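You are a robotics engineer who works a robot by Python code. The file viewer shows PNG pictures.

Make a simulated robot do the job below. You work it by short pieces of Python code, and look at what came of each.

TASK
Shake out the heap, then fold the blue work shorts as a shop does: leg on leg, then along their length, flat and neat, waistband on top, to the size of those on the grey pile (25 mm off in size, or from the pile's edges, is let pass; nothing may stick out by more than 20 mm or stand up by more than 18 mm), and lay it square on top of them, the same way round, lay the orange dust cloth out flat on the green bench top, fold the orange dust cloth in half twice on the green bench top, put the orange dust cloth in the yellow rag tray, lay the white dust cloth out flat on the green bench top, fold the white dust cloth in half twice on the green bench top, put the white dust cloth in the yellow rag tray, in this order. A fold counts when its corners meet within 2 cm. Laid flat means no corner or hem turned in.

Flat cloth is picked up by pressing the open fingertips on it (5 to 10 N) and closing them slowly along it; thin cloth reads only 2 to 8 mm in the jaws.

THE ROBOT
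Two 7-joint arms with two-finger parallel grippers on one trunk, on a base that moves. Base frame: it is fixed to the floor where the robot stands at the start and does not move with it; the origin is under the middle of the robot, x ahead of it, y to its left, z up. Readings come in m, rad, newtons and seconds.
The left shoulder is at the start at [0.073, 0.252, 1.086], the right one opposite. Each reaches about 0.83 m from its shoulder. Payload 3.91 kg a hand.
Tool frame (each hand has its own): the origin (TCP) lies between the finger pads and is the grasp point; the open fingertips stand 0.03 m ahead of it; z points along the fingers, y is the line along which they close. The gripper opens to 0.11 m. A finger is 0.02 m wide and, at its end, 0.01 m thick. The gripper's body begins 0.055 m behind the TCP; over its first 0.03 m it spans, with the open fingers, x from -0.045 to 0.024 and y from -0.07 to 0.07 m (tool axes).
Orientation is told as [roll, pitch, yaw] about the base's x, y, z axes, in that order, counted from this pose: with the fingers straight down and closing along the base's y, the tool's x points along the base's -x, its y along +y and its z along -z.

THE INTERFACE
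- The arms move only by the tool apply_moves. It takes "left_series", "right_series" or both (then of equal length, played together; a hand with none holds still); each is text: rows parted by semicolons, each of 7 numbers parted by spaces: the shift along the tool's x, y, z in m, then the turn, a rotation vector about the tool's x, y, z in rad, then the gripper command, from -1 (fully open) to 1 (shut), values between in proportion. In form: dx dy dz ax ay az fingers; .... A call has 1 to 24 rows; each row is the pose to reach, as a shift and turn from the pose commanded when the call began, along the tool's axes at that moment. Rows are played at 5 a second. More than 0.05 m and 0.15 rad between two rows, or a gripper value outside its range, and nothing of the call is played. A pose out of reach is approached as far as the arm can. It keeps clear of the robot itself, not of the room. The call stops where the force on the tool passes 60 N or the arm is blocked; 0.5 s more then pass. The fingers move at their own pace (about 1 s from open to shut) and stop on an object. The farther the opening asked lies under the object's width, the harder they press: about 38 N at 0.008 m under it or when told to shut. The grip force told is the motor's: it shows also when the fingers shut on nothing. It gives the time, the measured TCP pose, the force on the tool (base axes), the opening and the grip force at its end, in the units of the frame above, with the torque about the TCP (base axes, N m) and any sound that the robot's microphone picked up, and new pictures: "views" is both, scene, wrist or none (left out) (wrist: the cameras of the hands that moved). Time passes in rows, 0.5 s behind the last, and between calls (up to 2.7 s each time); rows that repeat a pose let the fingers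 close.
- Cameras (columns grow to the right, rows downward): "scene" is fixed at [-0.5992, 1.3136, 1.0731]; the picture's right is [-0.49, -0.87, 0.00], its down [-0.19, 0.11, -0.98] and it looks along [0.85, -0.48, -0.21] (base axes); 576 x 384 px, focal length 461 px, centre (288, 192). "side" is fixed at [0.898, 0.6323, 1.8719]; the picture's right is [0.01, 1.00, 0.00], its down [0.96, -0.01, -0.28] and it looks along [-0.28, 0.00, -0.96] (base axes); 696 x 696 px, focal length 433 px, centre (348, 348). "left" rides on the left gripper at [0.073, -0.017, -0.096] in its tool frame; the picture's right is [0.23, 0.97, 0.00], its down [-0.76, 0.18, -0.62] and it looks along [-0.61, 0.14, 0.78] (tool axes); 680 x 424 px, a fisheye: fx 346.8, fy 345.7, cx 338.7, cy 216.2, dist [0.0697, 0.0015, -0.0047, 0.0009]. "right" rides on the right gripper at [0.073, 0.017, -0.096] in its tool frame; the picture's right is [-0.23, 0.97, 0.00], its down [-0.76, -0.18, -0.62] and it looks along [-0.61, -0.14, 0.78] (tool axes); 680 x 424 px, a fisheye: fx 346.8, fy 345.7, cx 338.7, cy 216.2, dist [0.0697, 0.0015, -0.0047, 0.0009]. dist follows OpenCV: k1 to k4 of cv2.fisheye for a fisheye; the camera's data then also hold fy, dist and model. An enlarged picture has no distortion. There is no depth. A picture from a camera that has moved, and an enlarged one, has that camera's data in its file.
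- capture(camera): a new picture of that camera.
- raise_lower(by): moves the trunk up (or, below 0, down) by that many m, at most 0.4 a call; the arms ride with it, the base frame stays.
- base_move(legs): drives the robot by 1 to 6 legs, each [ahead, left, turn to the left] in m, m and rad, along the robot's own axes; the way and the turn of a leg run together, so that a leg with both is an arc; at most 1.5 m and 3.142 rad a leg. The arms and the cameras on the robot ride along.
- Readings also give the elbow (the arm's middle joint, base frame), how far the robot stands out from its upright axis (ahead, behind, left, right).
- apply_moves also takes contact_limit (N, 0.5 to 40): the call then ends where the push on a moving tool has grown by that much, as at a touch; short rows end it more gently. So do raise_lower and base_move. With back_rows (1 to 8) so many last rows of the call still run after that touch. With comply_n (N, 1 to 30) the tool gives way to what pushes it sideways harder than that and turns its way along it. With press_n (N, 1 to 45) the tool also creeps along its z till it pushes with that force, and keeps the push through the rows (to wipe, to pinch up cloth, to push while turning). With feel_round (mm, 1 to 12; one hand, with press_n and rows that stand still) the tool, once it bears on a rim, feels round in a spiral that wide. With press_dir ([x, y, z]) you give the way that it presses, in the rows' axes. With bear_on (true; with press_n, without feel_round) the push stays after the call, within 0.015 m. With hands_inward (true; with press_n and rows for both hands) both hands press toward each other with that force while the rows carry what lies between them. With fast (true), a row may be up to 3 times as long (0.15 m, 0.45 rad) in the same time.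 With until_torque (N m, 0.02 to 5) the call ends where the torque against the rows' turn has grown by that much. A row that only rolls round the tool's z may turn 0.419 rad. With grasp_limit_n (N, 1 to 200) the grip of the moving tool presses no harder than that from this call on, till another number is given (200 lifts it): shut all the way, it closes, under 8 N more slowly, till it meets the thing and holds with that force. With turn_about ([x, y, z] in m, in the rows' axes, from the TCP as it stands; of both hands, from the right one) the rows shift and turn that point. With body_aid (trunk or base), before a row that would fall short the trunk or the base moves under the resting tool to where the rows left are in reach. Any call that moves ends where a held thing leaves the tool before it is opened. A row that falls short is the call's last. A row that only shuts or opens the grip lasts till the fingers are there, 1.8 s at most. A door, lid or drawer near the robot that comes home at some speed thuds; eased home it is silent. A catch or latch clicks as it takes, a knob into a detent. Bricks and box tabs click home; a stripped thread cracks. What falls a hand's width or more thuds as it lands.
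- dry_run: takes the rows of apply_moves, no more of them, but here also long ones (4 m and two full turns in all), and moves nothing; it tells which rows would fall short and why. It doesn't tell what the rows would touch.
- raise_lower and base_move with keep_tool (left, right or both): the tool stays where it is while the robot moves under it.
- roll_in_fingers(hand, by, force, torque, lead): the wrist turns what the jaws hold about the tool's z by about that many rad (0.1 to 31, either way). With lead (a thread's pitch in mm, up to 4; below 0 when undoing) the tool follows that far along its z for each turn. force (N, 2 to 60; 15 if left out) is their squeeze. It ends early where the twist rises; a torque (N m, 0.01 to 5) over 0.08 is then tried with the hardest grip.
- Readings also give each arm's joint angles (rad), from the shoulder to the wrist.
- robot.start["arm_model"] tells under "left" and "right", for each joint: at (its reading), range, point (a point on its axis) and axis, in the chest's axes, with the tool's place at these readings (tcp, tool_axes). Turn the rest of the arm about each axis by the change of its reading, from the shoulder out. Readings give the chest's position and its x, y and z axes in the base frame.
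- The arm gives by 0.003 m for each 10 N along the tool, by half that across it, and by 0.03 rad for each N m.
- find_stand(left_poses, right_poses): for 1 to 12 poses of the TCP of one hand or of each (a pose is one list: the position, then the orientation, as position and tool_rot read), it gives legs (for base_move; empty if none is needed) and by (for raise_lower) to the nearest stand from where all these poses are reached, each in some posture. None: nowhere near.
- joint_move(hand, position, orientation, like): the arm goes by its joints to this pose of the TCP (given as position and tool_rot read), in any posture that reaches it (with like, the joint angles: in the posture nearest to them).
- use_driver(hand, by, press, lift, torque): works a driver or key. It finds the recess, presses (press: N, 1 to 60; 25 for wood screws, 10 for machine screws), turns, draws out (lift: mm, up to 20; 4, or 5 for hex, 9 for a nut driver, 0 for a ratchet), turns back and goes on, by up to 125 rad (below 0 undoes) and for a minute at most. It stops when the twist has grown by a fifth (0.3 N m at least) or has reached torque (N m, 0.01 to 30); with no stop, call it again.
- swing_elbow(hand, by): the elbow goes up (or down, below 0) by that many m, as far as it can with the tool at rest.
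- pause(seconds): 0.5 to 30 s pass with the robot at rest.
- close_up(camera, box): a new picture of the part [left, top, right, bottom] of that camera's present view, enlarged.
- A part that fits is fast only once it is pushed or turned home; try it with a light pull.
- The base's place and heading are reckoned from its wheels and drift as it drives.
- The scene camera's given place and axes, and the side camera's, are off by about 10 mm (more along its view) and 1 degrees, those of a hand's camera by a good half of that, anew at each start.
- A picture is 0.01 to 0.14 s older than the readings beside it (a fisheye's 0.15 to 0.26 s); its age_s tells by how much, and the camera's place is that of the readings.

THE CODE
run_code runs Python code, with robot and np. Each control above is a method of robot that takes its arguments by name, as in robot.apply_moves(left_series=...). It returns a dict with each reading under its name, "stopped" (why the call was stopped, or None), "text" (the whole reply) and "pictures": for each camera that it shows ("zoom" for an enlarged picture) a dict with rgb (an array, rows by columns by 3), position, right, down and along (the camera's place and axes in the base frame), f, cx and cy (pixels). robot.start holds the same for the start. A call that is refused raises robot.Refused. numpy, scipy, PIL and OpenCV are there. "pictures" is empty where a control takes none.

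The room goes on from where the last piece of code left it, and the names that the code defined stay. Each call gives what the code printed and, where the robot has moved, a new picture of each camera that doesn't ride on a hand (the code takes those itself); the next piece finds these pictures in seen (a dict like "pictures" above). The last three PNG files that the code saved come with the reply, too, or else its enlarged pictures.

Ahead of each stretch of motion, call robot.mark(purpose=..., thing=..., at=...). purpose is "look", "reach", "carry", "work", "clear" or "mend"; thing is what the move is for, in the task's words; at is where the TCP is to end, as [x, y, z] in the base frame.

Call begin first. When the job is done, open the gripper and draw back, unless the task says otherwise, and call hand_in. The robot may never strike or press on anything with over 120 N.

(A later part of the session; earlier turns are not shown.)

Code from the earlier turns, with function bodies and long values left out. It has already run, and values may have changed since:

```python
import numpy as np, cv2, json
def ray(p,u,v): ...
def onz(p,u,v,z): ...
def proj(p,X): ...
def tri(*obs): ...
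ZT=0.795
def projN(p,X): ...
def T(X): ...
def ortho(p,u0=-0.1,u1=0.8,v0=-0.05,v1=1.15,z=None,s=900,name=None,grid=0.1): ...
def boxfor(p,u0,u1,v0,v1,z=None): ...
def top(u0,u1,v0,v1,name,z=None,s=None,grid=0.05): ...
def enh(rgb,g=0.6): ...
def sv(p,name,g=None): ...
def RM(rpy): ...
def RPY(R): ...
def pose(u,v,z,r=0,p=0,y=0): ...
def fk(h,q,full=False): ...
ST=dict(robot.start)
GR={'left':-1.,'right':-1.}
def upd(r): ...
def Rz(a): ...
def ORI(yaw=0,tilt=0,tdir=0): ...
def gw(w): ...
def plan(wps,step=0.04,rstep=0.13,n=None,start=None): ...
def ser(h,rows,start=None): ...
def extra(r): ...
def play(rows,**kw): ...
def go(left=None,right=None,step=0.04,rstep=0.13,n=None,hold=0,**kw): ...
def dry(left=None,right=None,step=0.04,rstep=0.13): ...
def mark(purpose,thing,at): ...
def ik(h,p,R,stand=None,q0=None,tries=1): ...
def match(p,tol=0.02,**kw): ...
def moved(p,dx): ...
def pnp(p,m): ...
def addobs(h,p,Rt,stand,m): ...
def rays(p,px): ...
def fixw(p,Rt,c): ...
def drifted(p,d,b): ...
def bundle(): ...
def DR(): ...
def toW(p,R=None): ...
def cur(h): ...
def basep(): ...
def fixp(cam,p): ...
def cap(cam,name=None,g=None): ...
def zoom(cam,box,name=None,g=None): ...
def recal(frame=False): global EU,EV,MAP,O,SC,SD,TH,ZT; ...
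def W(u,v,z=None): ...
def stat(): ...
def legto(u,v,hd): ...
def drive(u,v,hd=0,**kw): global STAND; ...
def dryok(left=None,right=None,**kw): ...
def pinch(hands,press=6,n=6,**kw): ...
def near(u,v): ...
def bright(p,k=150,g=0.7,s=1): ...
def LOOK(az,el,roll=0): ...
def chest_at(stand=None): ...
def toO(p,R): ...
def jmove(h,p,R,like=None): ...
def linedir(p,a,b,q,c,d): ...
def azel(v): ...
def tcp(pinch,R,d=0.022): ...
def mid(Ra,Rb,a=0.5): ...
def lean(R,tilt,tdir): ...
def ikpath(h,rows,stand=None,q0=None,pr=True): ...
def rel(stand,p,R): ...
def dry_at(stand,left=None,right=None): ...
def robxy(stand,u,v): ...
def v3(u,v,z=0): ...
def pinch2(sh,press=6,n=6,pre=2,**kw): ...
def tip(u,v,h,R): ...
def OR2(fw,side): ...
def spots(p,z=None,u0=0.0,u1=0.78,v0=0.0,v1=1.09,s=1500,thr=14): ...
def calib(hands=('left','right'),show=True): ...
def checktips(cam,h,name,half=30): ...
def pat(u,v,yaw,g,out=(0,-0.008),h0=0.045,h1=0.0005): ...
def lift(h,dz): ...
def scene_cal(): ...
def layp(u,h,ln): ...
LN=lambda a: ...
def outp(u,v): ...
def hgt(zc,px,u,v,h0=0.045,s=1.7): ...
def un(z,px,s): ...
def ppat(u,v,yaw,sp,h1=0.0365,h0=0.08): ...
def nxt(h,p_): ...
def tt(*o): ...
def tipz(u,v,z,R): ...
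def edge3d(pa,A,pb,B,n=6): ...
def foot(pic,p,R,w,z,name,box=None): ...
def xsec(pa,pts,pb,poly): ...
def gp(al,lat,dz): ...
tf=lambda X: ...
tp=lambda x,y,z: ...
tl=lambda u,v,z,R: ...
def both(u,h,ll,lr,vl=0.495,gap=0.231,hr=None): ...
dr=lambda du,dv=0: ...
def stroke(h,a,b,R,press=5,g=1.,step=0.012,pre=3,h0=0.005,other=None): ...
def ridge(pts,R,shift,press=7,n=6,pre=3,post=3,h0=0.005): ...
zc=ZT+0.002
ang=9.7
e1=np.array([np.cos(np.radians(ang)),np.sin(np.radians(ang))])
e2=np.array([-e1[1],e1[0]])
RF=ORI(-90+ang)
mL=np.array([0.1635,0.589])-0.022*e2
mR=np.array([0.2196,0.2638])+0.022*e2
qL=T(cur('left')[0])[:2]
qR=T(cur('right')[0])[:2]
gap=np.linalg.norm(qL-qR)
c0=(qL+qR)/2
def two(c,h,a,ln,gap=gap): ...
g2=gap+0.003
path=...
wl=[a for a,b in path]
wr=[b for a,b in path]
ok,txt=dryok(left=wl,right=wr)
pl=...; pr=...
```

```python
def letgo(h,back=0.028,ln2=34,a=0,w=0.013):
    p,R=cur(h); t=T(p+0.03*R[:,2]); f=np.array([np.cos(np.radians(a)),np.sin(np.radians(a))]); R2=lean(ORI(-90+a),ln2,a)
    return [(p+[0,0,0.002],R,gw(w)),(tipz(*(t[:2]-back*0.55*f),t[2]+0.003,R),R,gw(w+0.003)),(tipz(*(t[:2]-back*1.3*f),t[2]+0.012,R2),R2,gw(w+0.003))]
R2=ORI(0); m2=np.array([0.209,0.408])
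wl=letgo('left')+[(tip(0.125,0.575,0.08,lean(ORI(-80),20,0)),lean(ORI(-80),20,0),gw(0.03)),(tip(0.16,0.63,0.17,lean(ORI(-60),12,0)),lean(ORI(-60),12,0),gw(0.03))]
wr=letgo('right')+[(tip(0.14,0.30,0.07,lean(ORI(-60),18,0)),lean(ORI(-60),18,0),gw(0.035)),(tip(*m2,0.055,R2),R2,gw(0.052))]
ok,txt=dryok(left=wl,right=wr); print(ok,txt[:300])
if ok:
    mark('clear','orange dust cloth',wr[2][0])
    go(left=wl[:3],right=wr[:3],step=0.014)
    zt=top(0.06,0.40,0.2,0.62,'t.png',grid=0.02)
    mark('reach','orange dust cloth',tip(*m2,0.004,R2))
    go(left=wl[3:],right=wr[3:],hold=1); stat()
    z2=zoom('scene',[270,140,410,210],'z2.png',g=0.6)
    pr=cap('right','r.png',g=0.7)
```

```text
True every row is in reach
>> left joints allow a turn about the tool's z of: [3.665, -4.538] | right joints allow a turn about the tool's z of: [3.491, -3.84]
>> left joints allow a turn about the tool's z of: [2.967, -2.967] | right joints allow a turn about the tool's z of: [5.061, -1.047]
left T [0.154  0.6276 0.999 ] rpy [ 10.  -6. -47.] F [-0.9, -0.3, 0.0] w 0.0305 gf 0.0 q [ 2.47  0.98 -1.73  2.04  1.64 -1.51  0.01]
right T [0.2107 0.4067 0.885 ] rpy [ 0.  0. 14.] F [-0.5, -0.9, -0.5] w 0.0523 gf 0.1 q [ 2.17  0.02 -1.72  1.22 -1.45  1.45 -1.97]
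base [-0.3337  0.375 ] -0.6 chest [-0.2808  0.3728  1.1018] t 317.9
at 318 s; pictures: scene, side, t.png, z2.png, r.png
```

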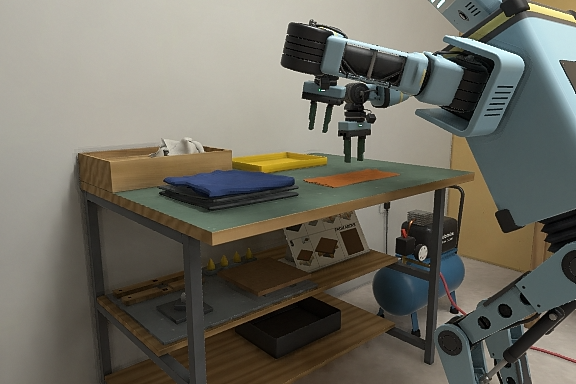

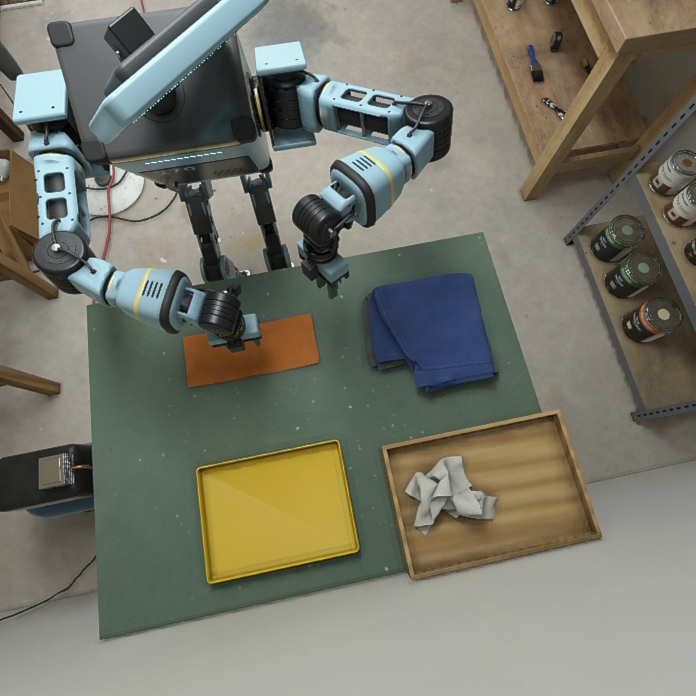

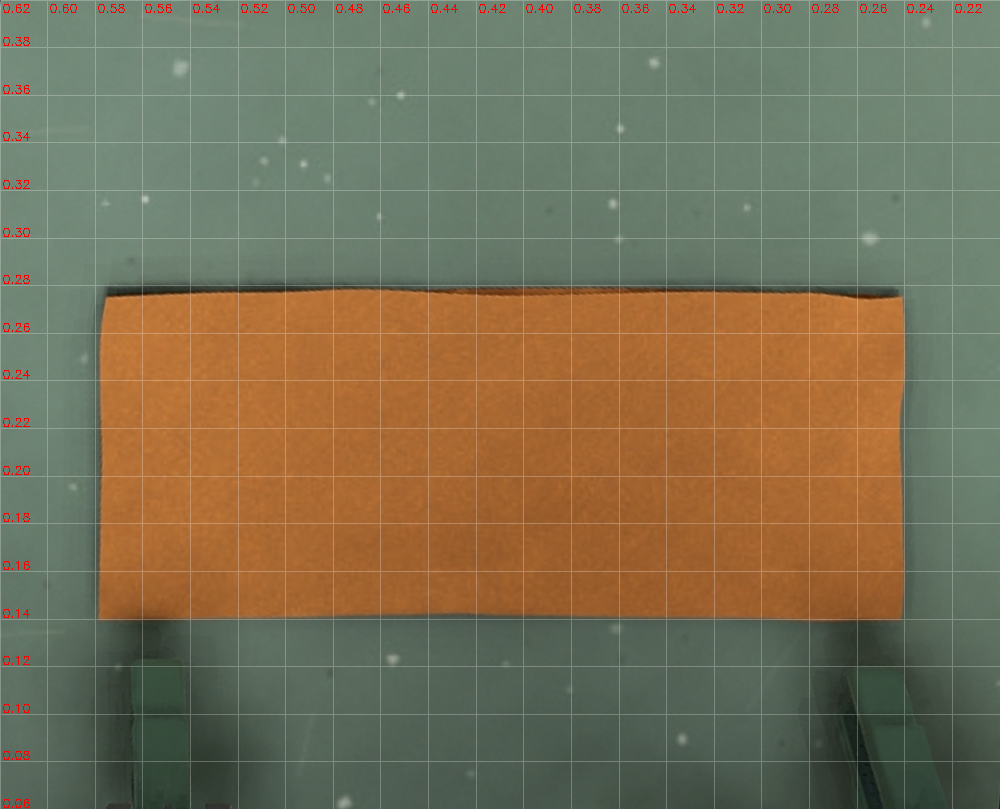

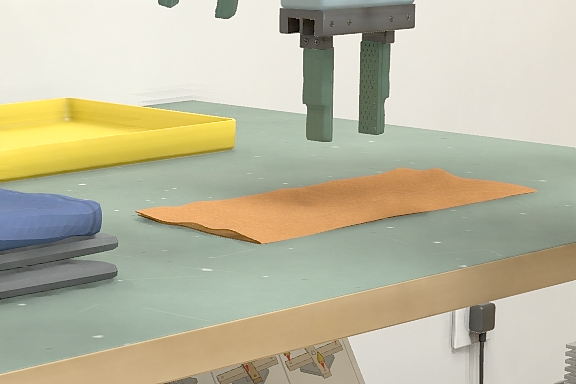

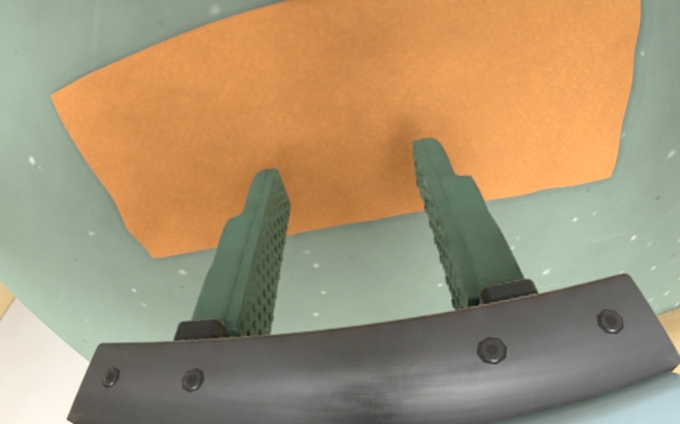

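```python
zc=ZT+0.005
a_=T(onz(pr,154,257,zc))[:2]; b_=T(onz(pr,613,177,zc))[:2]; c_=T(onz(pr,51,96,zc))[:2]
print(a_,b_,c_,(a_+b_)/2,(b_+c_)/2)
m2=((b_+c_)/2+np.array([0.2085,0.409]))/2; m2[1]=0.7*(a_[1]+b_[1])/2+0.3*0.409; print(m2)
if abs(m2[1]-0.409)<0.006:
    go(right=[(tip(*m2,0.009,R2),R2,None)],step=0.02)
    r=ridge({'right':m2},R2,np.zeros(2),n=9,press=8,h0=0.006); stat()
    pr=cap('right','r.png',g=0.7)
    z2=zoom('scene',[290,150,410,210],'z2.png',g=0.6)
    zt=top(0.06,0.40,0.2,0.62,'t.png',grid=0.02)
```

```text
[0.2798 0.2439] [0.2809 0.5805] [0.1447 0.2443] [0.2804 0.4122] [0.2128 0.4124]
[0.2107 0.4113]
>> right joints allow a turn about the tool's z of: [4.887, -1.047]
>> right joints allow a turn about the tool's z of: [4.887, -0.873]
left T [0.1535 0.6278 0.999 ] rpy [ 10.  -6. -47.] F [-0.5, -0.3, -0.5] w 0.0305 gf 0.0 q [ 2.47  0.98 -1.73  2.04  1.64 -1.51  0.01]
right T [0.2111 0.4121 0.8332] rpy [ 0. -0. 14.] F [0.8, 0.1, 8.1] w 0.0065 gf 6.4 q [ 2.08 -0.   -1.77  1.18 -1.52  1.38 -1.97]
base [-0.3337  0.3751] -0.6 chest [-0.2812  0.373   1.1018] t 328.7
at 329 s; pictures: scene, side, r.png, z2.png, t.png
```

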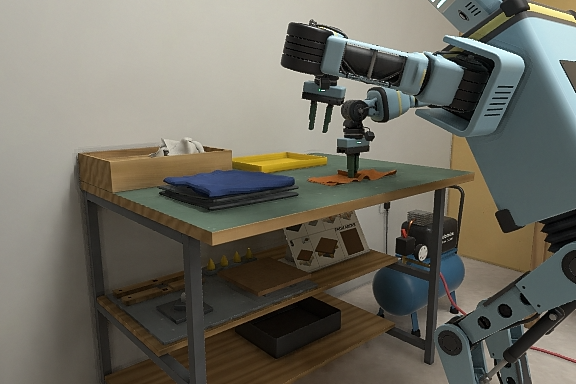

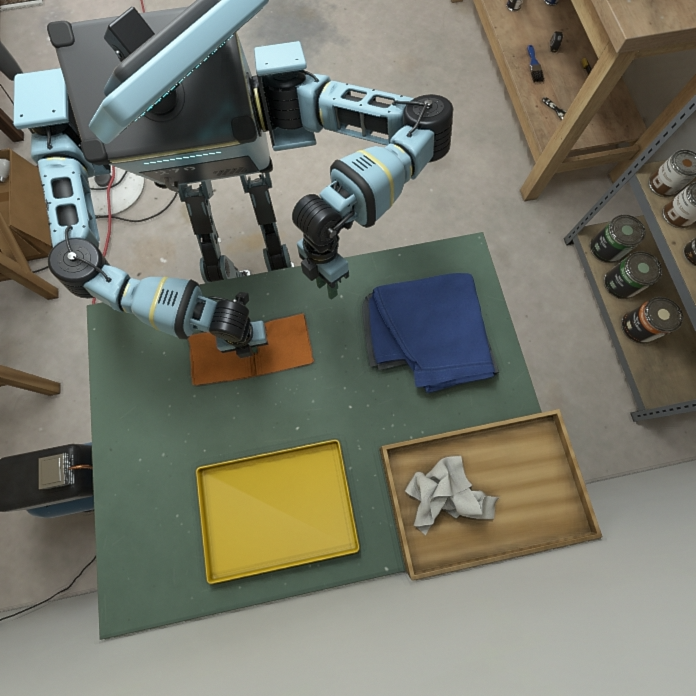

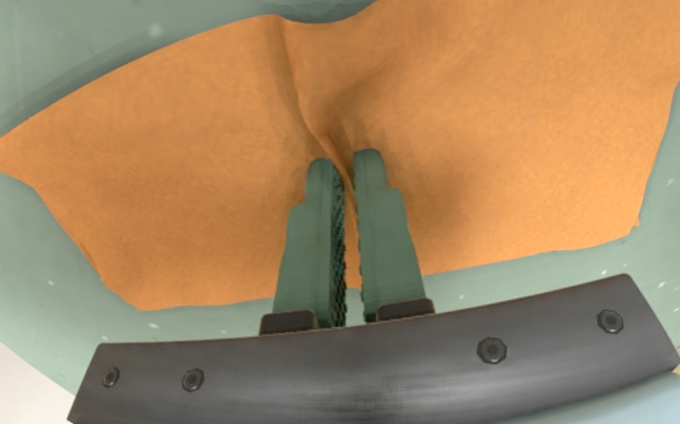

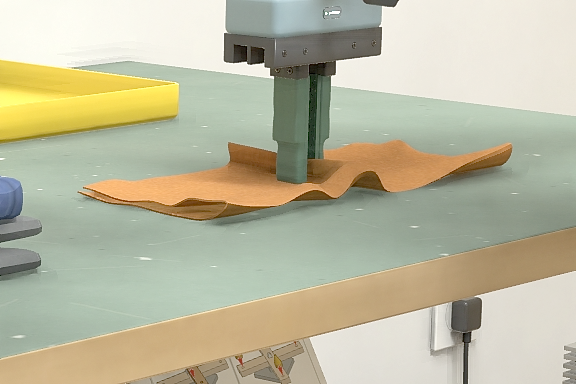

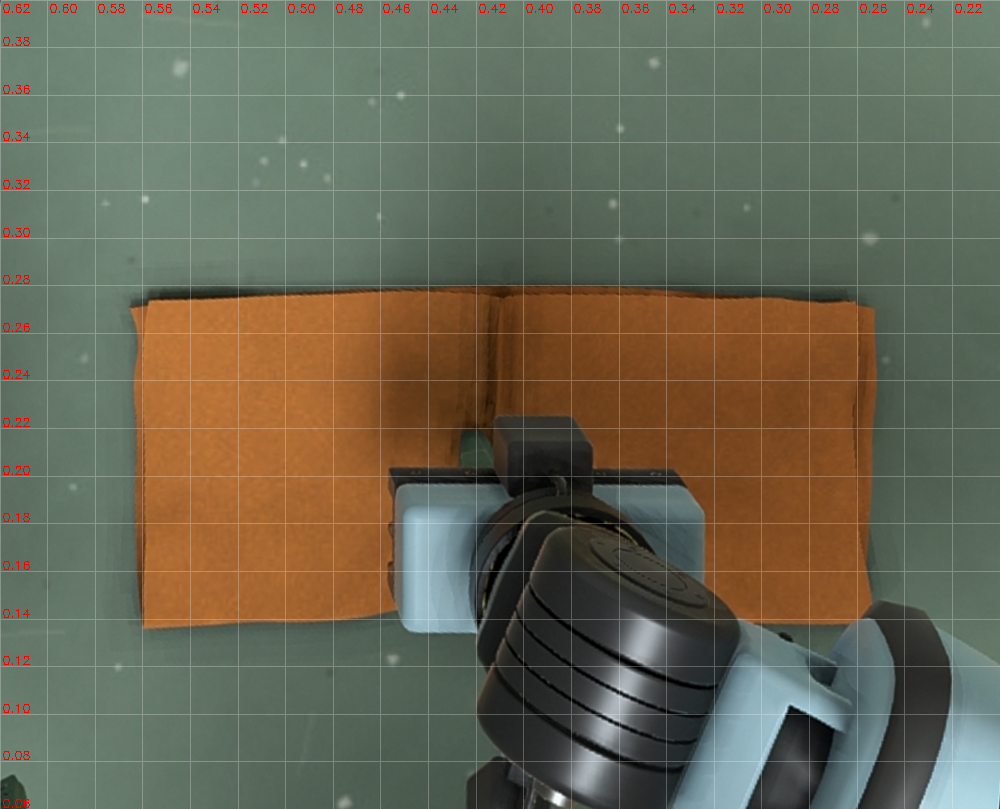

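```python
print([l for l in r['text'].split('\n') if not l.startswith(('left','chest'))])
r=upd(robot.pause(seconds=0.5)); stat()
zr=zoom('right',[260,90,440,270],'r.png',g=0.7)
z1=zoom('side',[225,345,285,405],'z1.png',g=0.7)
```

```text
['t: 328.7', 'right_position: [0.5952, 0.3941, 0.8332]', 'right_tool_rot: [0.001, -0.008, 0.237]', 'right_contact_force: [0.8, 0.1, 8.1]', 'right_mean force: [0.46, 0.19, 7.7]', 'right_ft_torque: [0.01, 0.01, -0.05]', 'right_gripper_width: 0.0065', 'right_grasp_force: 6.4', 'right_joint angles: [2.08, -0.002, -1.77, 1.185, -1.518, 1.375, -1.967]', 'right_elbow: [0.5164, 0.1012, 1.0783]', "right joints allow a turn about the tool's z of: [4.887, -0.873]", 'trunk travel left (down, up): [-0.357, 0.157]', 'robot x, y, heading: [0.0749, 0.2286, 0.229]', 'stands out: [0.595, 0.305, 0.581, 0.31]']
left T [0.1535 0.6278 0.999 ] rpy [ 10.  -6. -47.] F [-0.3, -0.1, 0.5] w 0.0305 gf 0.1 q [ 2.47  0.98 -1.73  2.04  1.64 -1.51  0.01]
right T [0.2111 0.4121 0.8332] rpy [ 0. -0. 14.] F [-0.1, 0.2, 8.1] w 0.0065 gf 6.4 q [ 2.08 -0.   -1.77  1.18 -1.52  1.38 -1.97]
base [-0.3337  0.3751] -0.6 chest [-0.2812  0.373   1.1018] t 329.2
at 329 s; pictures: scene, side, r.png, z1.png
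```

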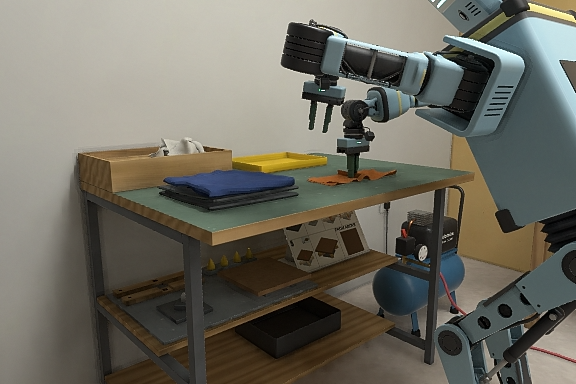

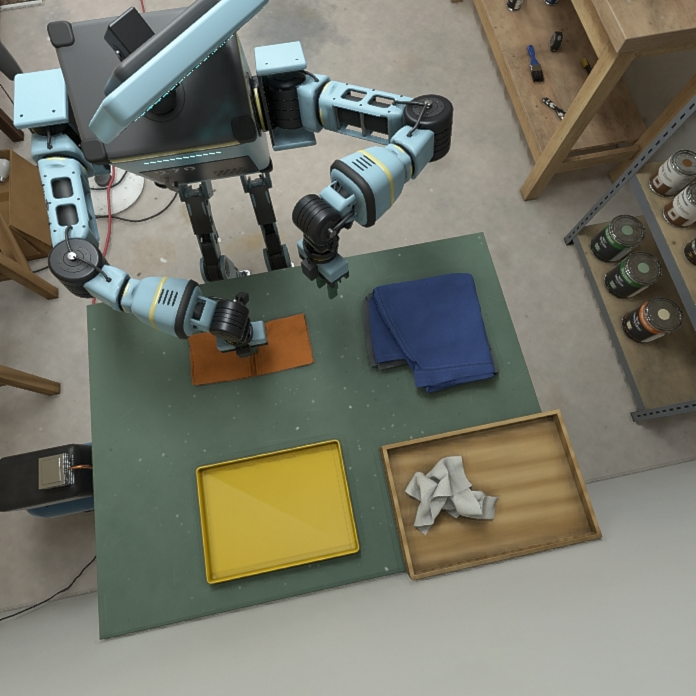

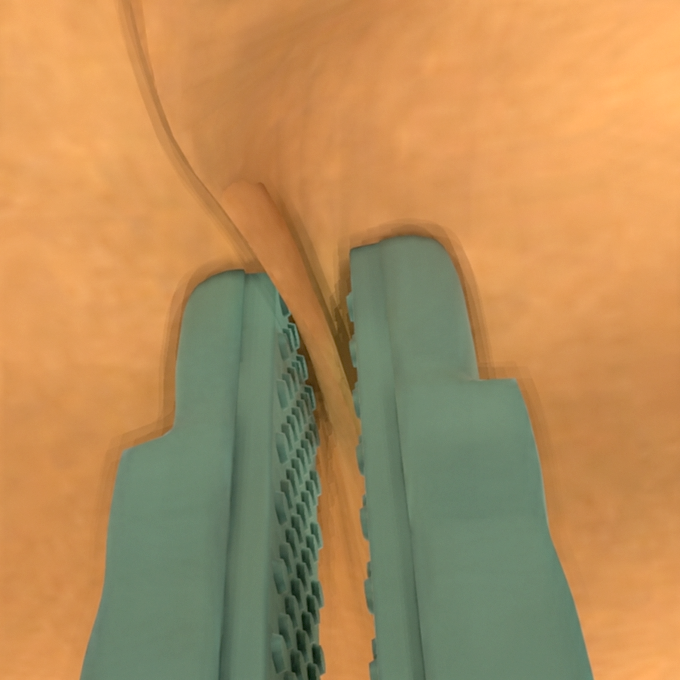

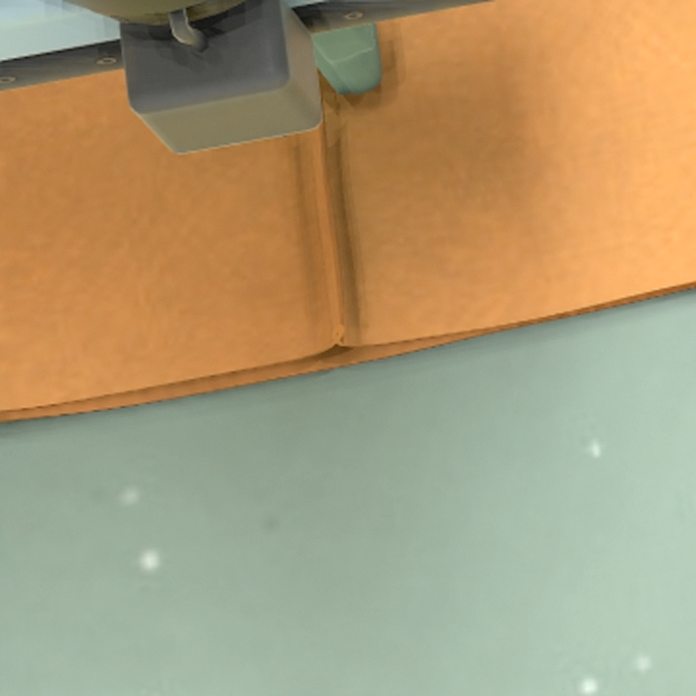

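```python
p,R=cur('right')
r=play({'right':[(p,R,1.)]*2}); stat()
zr=zoom('right',[260,90,440,270],'r.png',g=0.7)
z2=zoom('scene',[300,160,400,195],'z2.png',g=0.6)
```

```text
>> right joints allow a turn about the tool's z of: [4.887, -0.873]
left T [0.1535 0.6278 0.999 ] rpy [ 10.  -6. -47.] F [-0.5, -0.9, -0.6] w 0.0305 gf 0.1 q [ 2.47  0.98 -1.73  2.04  1.64 -1.51  0.01]
right T [0.2111 0.4121 0.8332] rpy [ 0. -0. 14.] F [1.0, 0.8, 7.5] w 0.0065 gf 6.6 q [ 2.08 -0.   -1.77  1.18 -1.52  1.38 -1.97]
base [-0.3337  0.3751] -0.6 chest [-0.2812  0.373   1.1018] t 329.7
at 330 s; pictures: scene, side, r.png, z2.png
```

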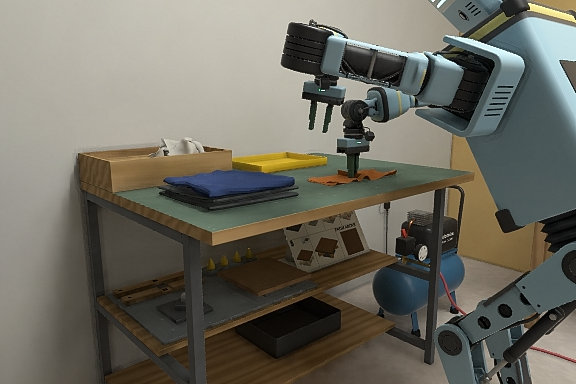

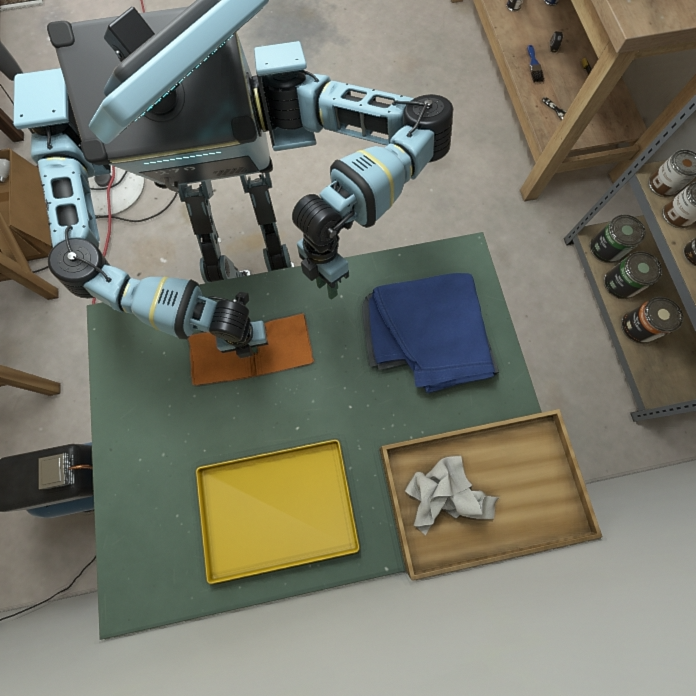

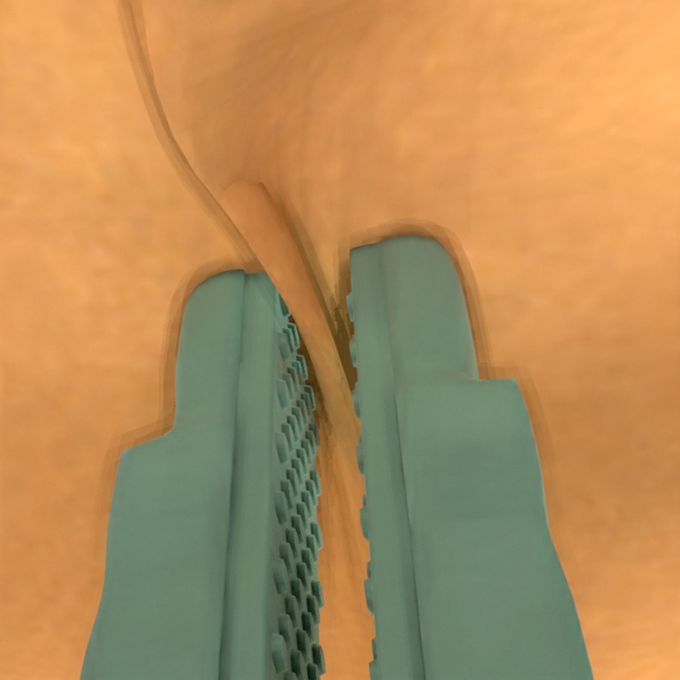

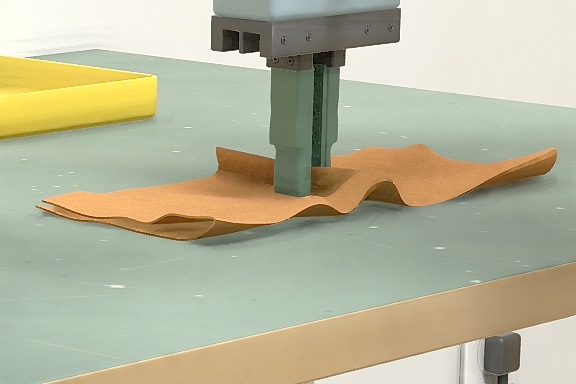

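```python
print(r['text']); print(r['stopped']); print(ser('right',[(p,R,1.)]*2))
```

```text
t: 329.7
left_position: [0.488, 0.5899, 0.999]
left_tool_rot: [0.183, -0.105, -0.822]
left_contact_force: [-0.5, -0.9, -0.6]
left_mean force: [0.13, 0.16, 0.15]
left_ft_torque: [0.06, 0.0, 0.02]
left_gripper_width: 0.0305
left_grasp_force: 0.1
left_joint angles: [2.471, 0.981, -1.726, 2.04, 1.641, -1.513, 0.01]
left_elbow: [0.2195, 0.7839, 1.1634]
right_position: [0.5952, 0.3941, 0.8332]
right_tool_rot: [0.001, -0.008, 0.237]
right_contact_force: [1.0, 0.8, 7.5]
right_mean force: [0.92, 0.7, 7.52]
right_ft_torque: [0.03, 0.01, -0.06]
right_gripper_width: 0.0065
right_grasp_force: 6.6
right_joint angles: [2.08, -0.002, -1.772, 1.185, -1.518, 1.375, -1.967]
right_elbow: [0.5164, 0.1012, 1.0783]
right joints allow a turn about the tool's z of: [4.887, -0.873]
trunk travel left (down, up): [-0.357, 0.157]
robot x, y, heading: [0.0749, 0.2286, 0.229]
stands out: [0.595, 0.305, 0.581, 0.31]
chest position: [0.1264, 0.239, 1.1018]
chest axes: [[0.8409, 0.1945, -0.505], [-0.2253, 0.9743, 0.0], [0.492, 0.1138, 0.8631]]
None
0.00000 0.00000 0.00000 0.00000 0.00000 0.00000 1.00000; 0.00000 0.00000 0.00000 0.00000 0.00000 0.00000 1.00000
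at 330 s; pictures: none, as the robot has not moved
```

```python
p,R=cur('right')
r=play({'right':[(p,R,1.)]*3},grasp_limit_n=35); stat()
if ST['right_grasp_force']<15:
    r=play({'right':[(p,R,gw(0.0095)),(p,R,1.),(p,R,1.)]},grasp_limit_n=200); stat()
zr=zoom('right',[260,90,440,270],'r.png',g=0.7)
```

```text
>> right joints allow a turn about the tool's z of: [4.887, -0.873]
left T [0.1535 0.6278 0.999 ] rpy [ 10.  -6. -47.] F [0.0, 0.0, -0.1] w 0.0305 gf 0.1 q [ 2.47  0.98 -1.73  2.04  1.64 -1.51  0.01]
right T [0.2111 0.4121 0.8332] rpy [ 0. -0. 14.] F [0.0, -0.3, 7.2] w 0.0065 gf 6.3 q [ 2.08 -0.   -1.77  1.18 -1.52  1.38 -1.97]
base [-0.3337  0.3751] -0.6 chest [-0.2812  0.373   1.1018] t 330.4
>> right joints allow a turn about the tool's z of: [5.061, -0.873]
left T [0.154  0.6278 0.9988] rpy [ 10.  -6. -47.] F [0.4, 0.7, 0.4] w 0.0305 gf 0.1 q [ 2.47  0.98 -1.73  2.04  1.64 -1.51  0.01]
right T [0.2108 0.4122 0.8336] rpy [ 0. -0. 14.] F [0.1, 0.0, 0.1] w 0.0025 gf 10.0 q [ 2.08 -0.   -1.77  1.19 -1.52  1.38 -1.96]
base [-0.3337  0.3751] -0.6 chest [-0.2808  0.373   1.1018] t 341.4
at 341 s; pictures: scene, side, r.png
```

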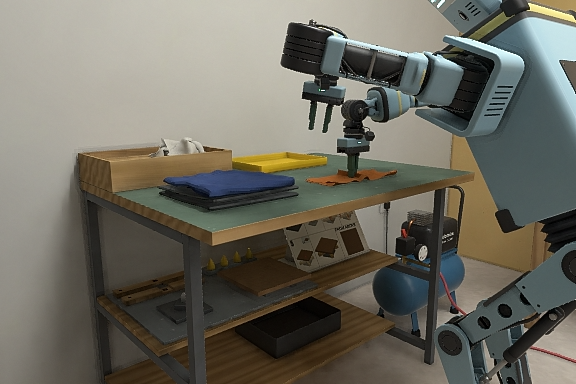

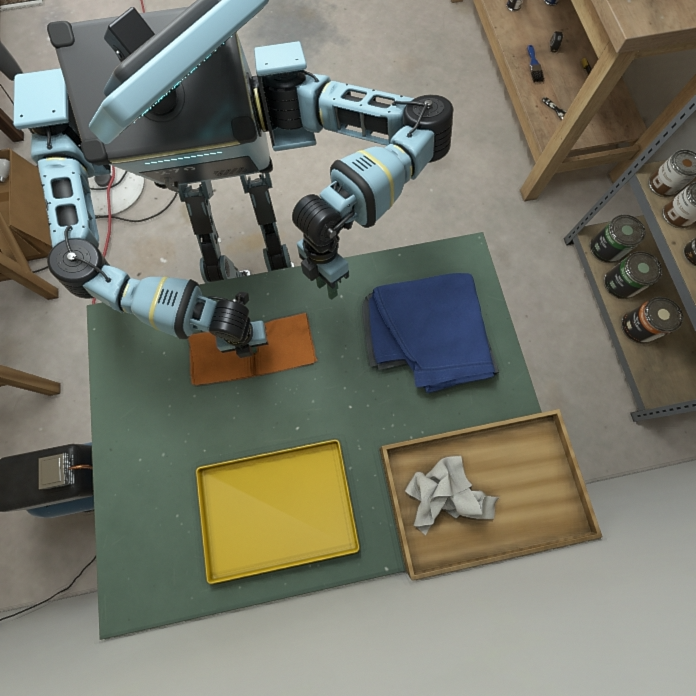

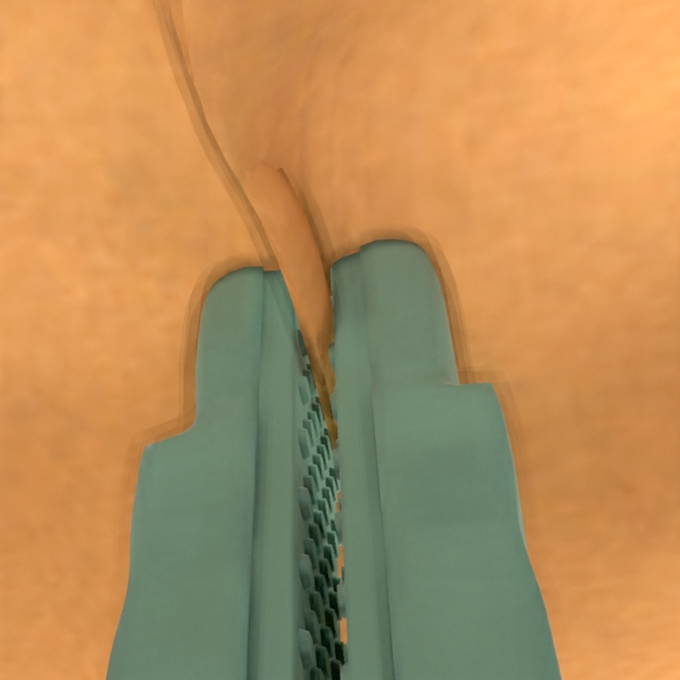

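```python
pr=cap('right','r.png',g=0.7)
z2=zoom('scene',[300,160,400,195],'z2.png',g=0.6)
zt=top(0.06,0.40,0.2,0.62,'t.png',grid=0.02)
```

```text
at 341 s; pictures: r.png, z2.png, t.png
```

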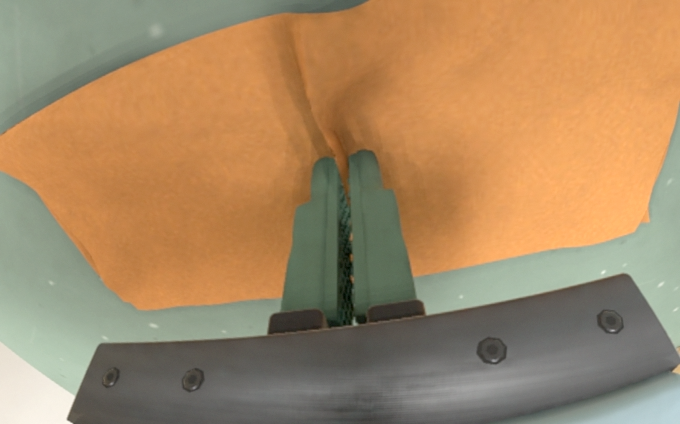

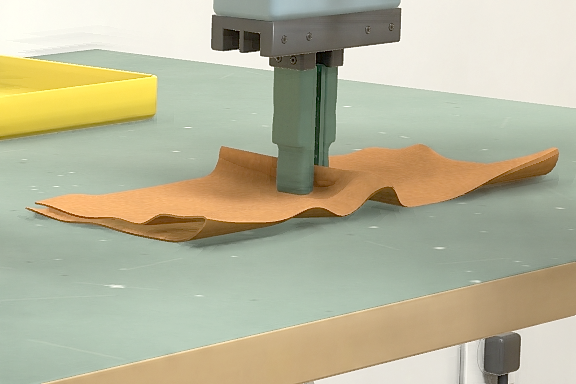

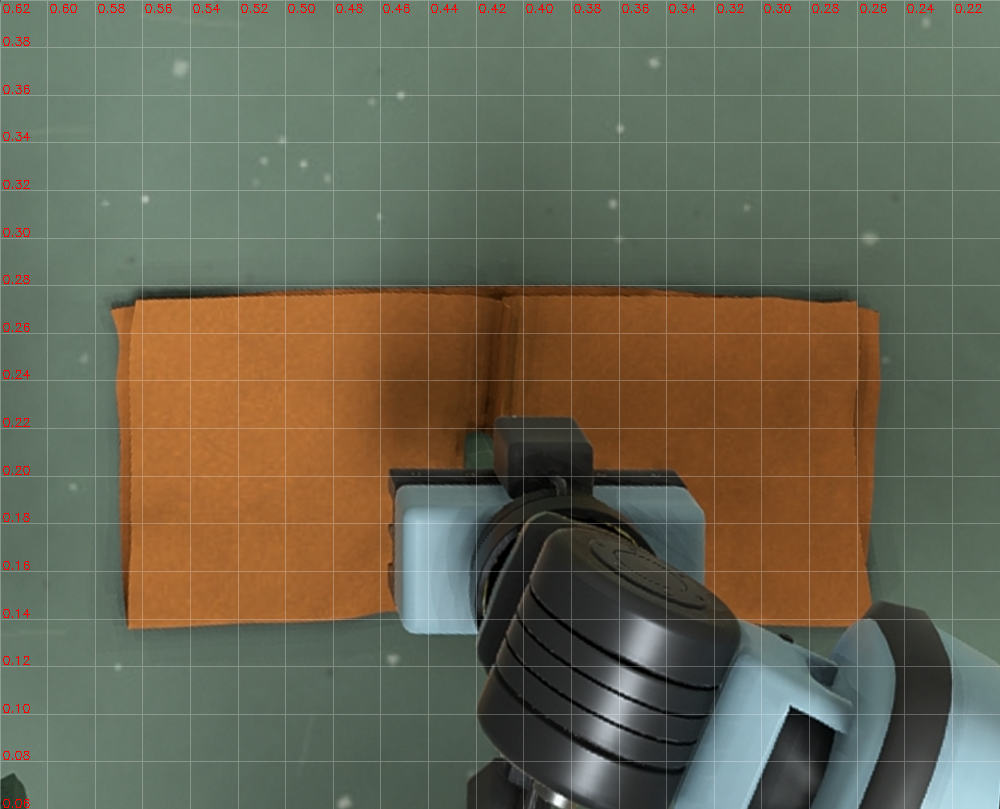

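```python
m2=T(cur('right')[0])[:2]; q=tip(*m2,0.003,R2)
mark('mend','orange dust cloth',q)
ws=[0.003,0.003,0.014,0.026,0.038,0.05,0.065,0.08,0.085]
r=play({'right':[(q+v3(0.0002*i,0),R2,gw(w) if w>0.004 else 1.) for i,w in enumerate(ws)]},press_n=3); stat()
zt=top(0.06,0.40,0.2,0.62,'t.png',grid=0.02)
z2=zoom('scene',[300,160,400,195],'z2.png',g=0.6)
pr=cap('right','r.png',g=0.7)
```

```text
>> right joints allow a turn about the tool's z of: [5.061, -0.873]
left T [0.1537 0.6277 0.9989] rpy [ 10.  -6. -47.] F [-0.3, -0.1, 0.5] w 0.0305 gf 0.1 q [ 2.47  0.98 -1.73  2.04  1.64 -1.51  0.01]
right T [0.213  0.4128 0.833 ] rpy [-0.  0. 14.] F [-0.1, -1.0, 2.0] w 0.0849 gf 0.0 q [ 2.08 -0.01 -1.76  1.16 -1.51  1.39 -1.99]
base [-0.3337  0.375 ] -0.6 chest [-0.281   0.3729  1.1018] t 344.6
at 345 s; pictures: scene, side, t.png, z2.png, r.png
```

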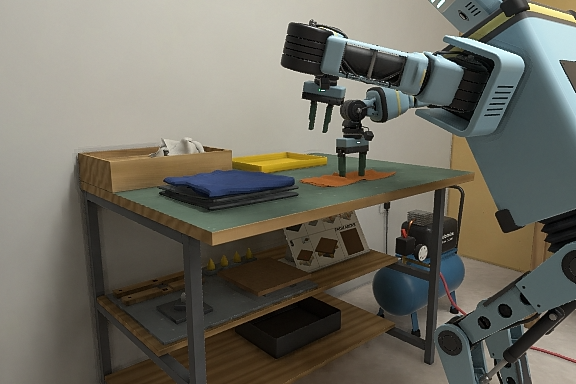

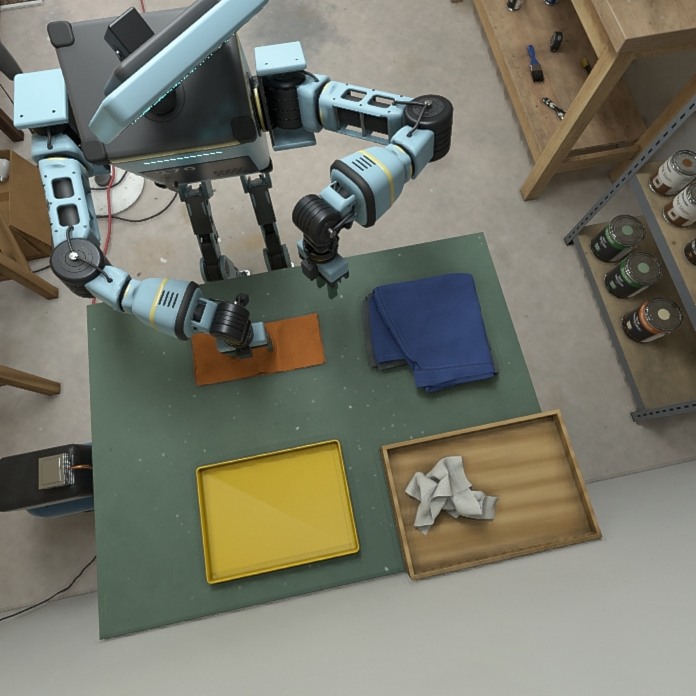

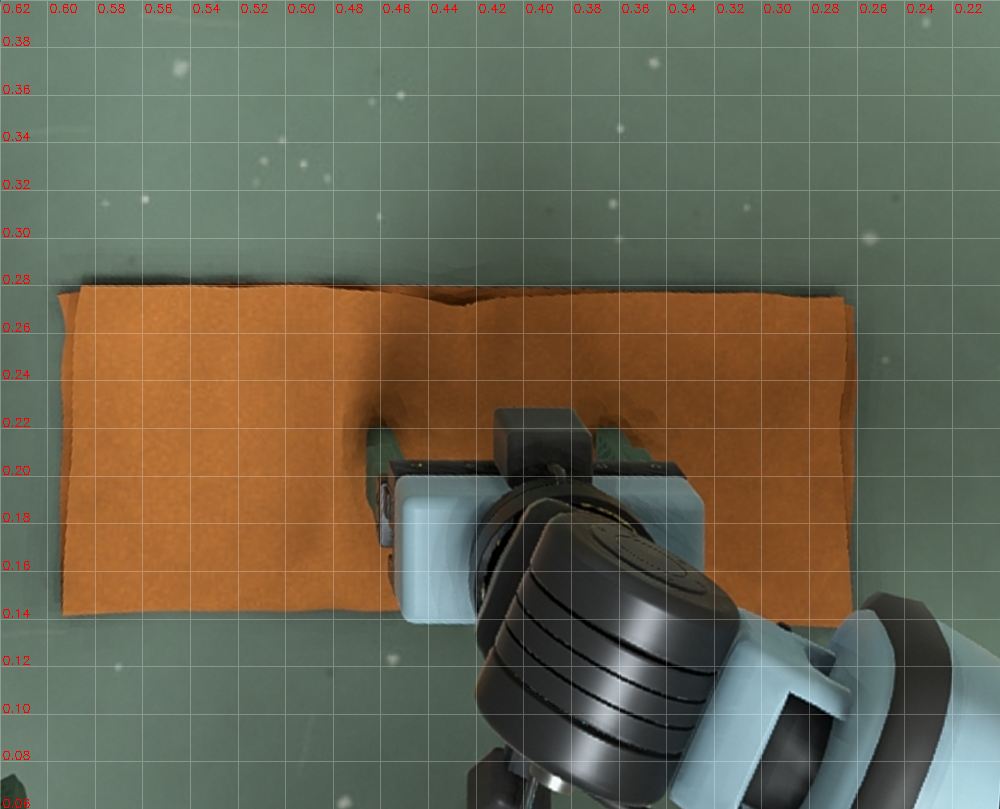

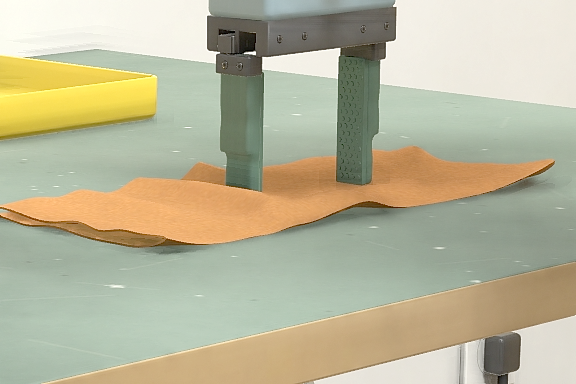

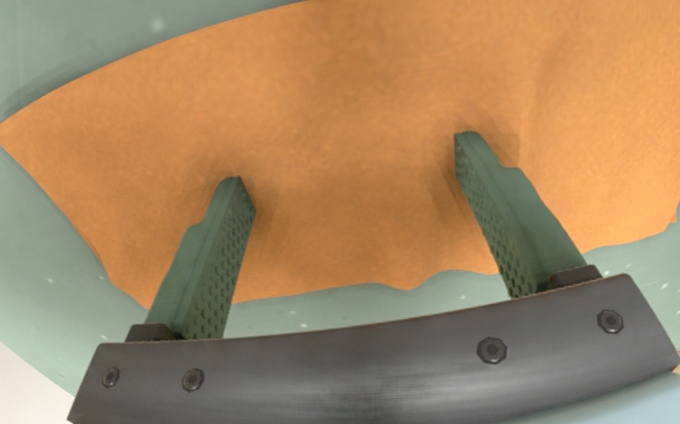

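```python
m2=np.array([0.2125,0.4305]); R2=ORI(-0.7)
p,R=cur('right')
go(right=[(p+[0,0,0.016],R,None),(tip(*m2,0.018,R2),R2,gw(0.08)),(tip(*m2,0.008,R2),R2,gw(0.08))],step=0.012)
zt=top(0.06,0.40,0.2,0.62,'t0.png',grid=0.02)
g0=GR['right']; n=10
rows=[(tip(*m2,0.006,R2),R2,g0)]*3+[(tip(*(m2+[0.0002*i,0]),0.006,R2),R2,g0+(1-g0)*(i+1)/n) for i in range(n)]+[(tip(*(m2+[0.0002*n,0]),0.006,R2),R2,1.)]*3
r=play({'right':rows},press_n=8); stat()
z2=zoom('scene',[300,160,400,195],'z2.png',g=0.6)
zt=top(0.06,0.40,0.2,0.62,'t.png',grid=0.02)
```

```text
>> right joints allow a turn about the tool's z of: [5.061, -0.873]
>> right joints allow a turn about the tool's z of: [5.061, -0.873]
left T [0.1526 0.6272 0.9999] rpy [ 10.  -6. -47.] F [0.3, 0.2, -0.7] w 0.0305 gf 0.1 q [ 2.47  0.98 -1.73  2.04  1.64 -1.51  0.01]
right T [0.2144 0.4311 0.8319] rpy [ 0.  0. 13.] F [-0.3, -0.8, 7.8] w 0.0031 gf 37.9 q [ 2.07 -0.07 -1.76  1.09 -1.51  1.39 -1.99]
base [-0.3337  0.375 ] -0.6 chest [-0.2813  0.3729  1.1018] t 350.6
at 351 s; pictures: scene, side, t0.png, z2.png, t.png
```

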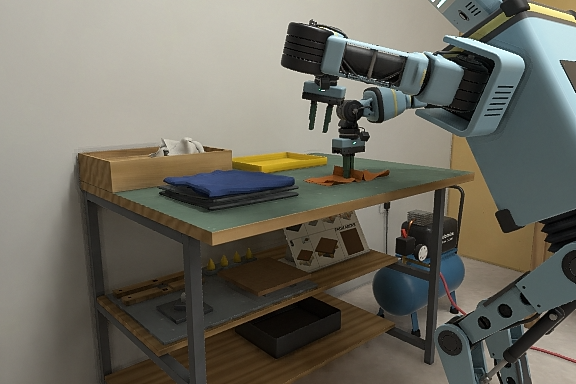

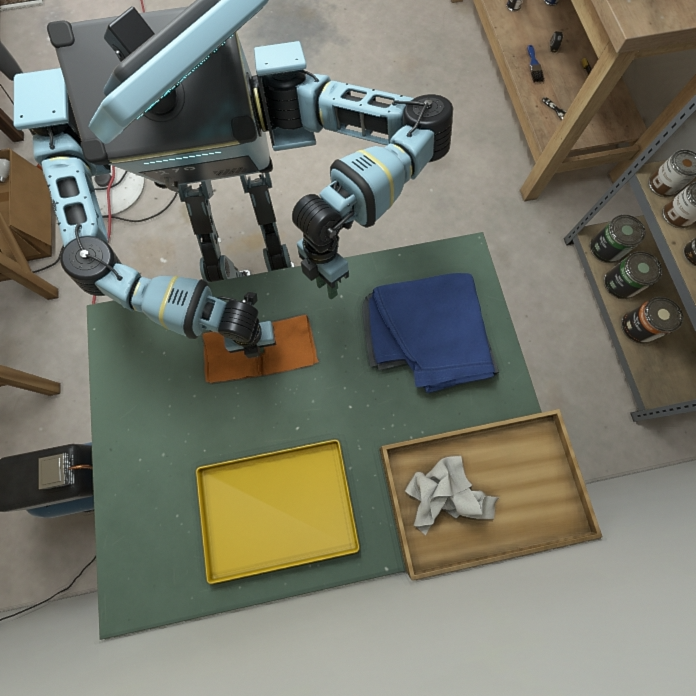

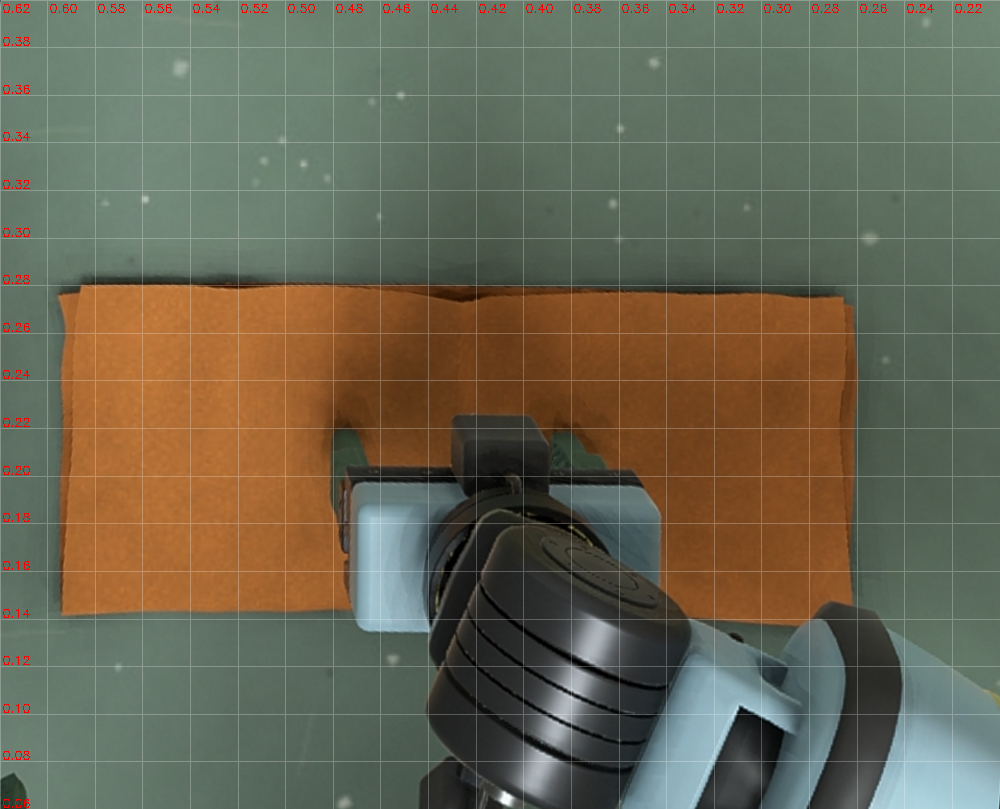

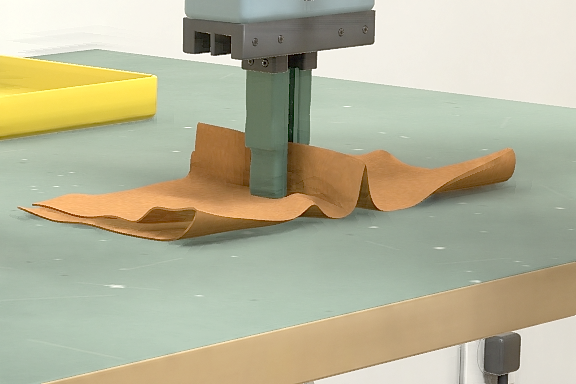

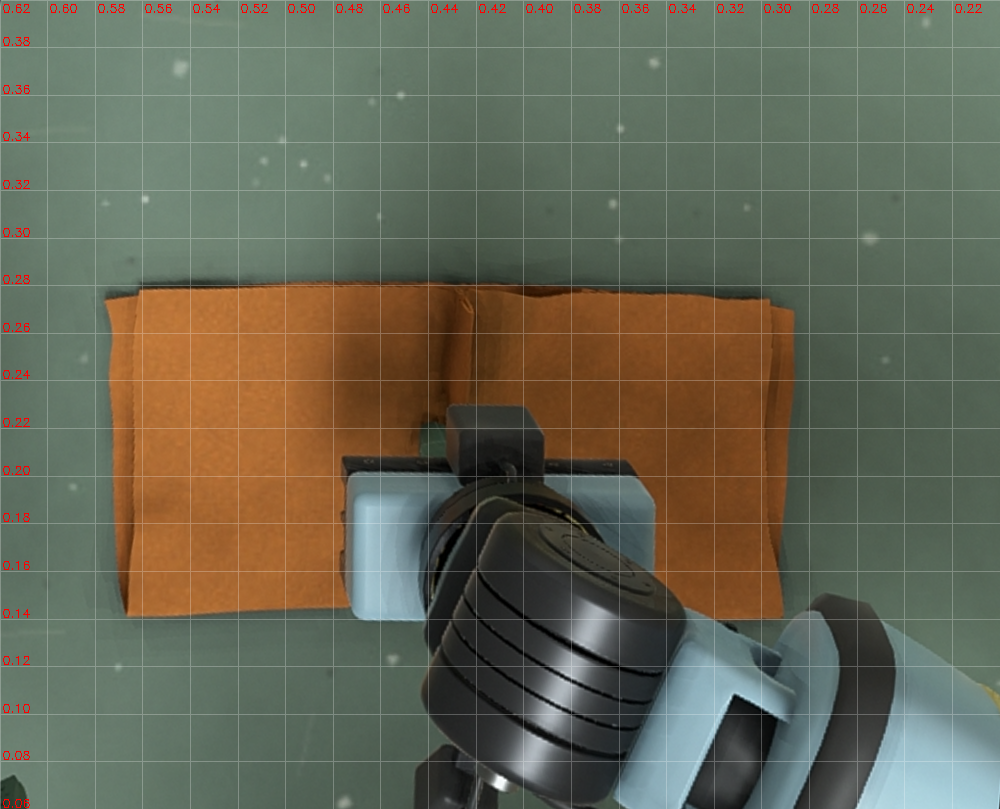

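```python
m2=T(cur('right')[0])[:2]
Rb=lean(ORI(-35),8,0); Rc=lean(ORI(-90),25,0)
wr=[(tip(*m2,0.05,R2),R2,1.),(tip(*(m2+[0.01,0]),0.13,R2),R2,1.),(tip(0.27,0.40,0.175,Rb),Rb,1.),(tip(0.345,0.36,0.175,Rc),Rc,1.)]
ok,txt=dryok(right=wr); print(ok,txt[:300])
if ok:
    mark('work','orange dust cloth',wr[-1][0])
    go(right=wr,step=0.025,rstep=0.11); stat()
    z2=zoom('scene',[240,100,400,206],'z2.png',g=0.6)
    pr=cap('right','r.png',g=0.7); zs=zoom('side',[170,340,290,460],'z1.png',g=0.7)
```

```text
True every row is in reach
>> right joints allow a turn about the tool's z of: [3.491, -2.443]
left T [0.1531 0.6273 0.9996] rpy [ 10.  -6. -47.] F [0.7, 0.6, -0.5] w 0.0305 gf 0.0 q [ 2.48  0.98 -1.72  2.04  1.65 -1.52  0.01]
right T [0.3343 0.36   0.9992] rpy [ 25.  -0. -76.] F [-0.3, 0.6, 0.4] w 0.0031 gf 38.0 q [ 2.37  0.07 -1.76  1.08 -1.62  1.31 -0.55]
base [-0.3337  0.375 ] -0.6 chest [-0.2818  0.3722  1.0981] t 355.1
at 357 s; pictures: scene, side, z2.png, r.png, z1.png
```

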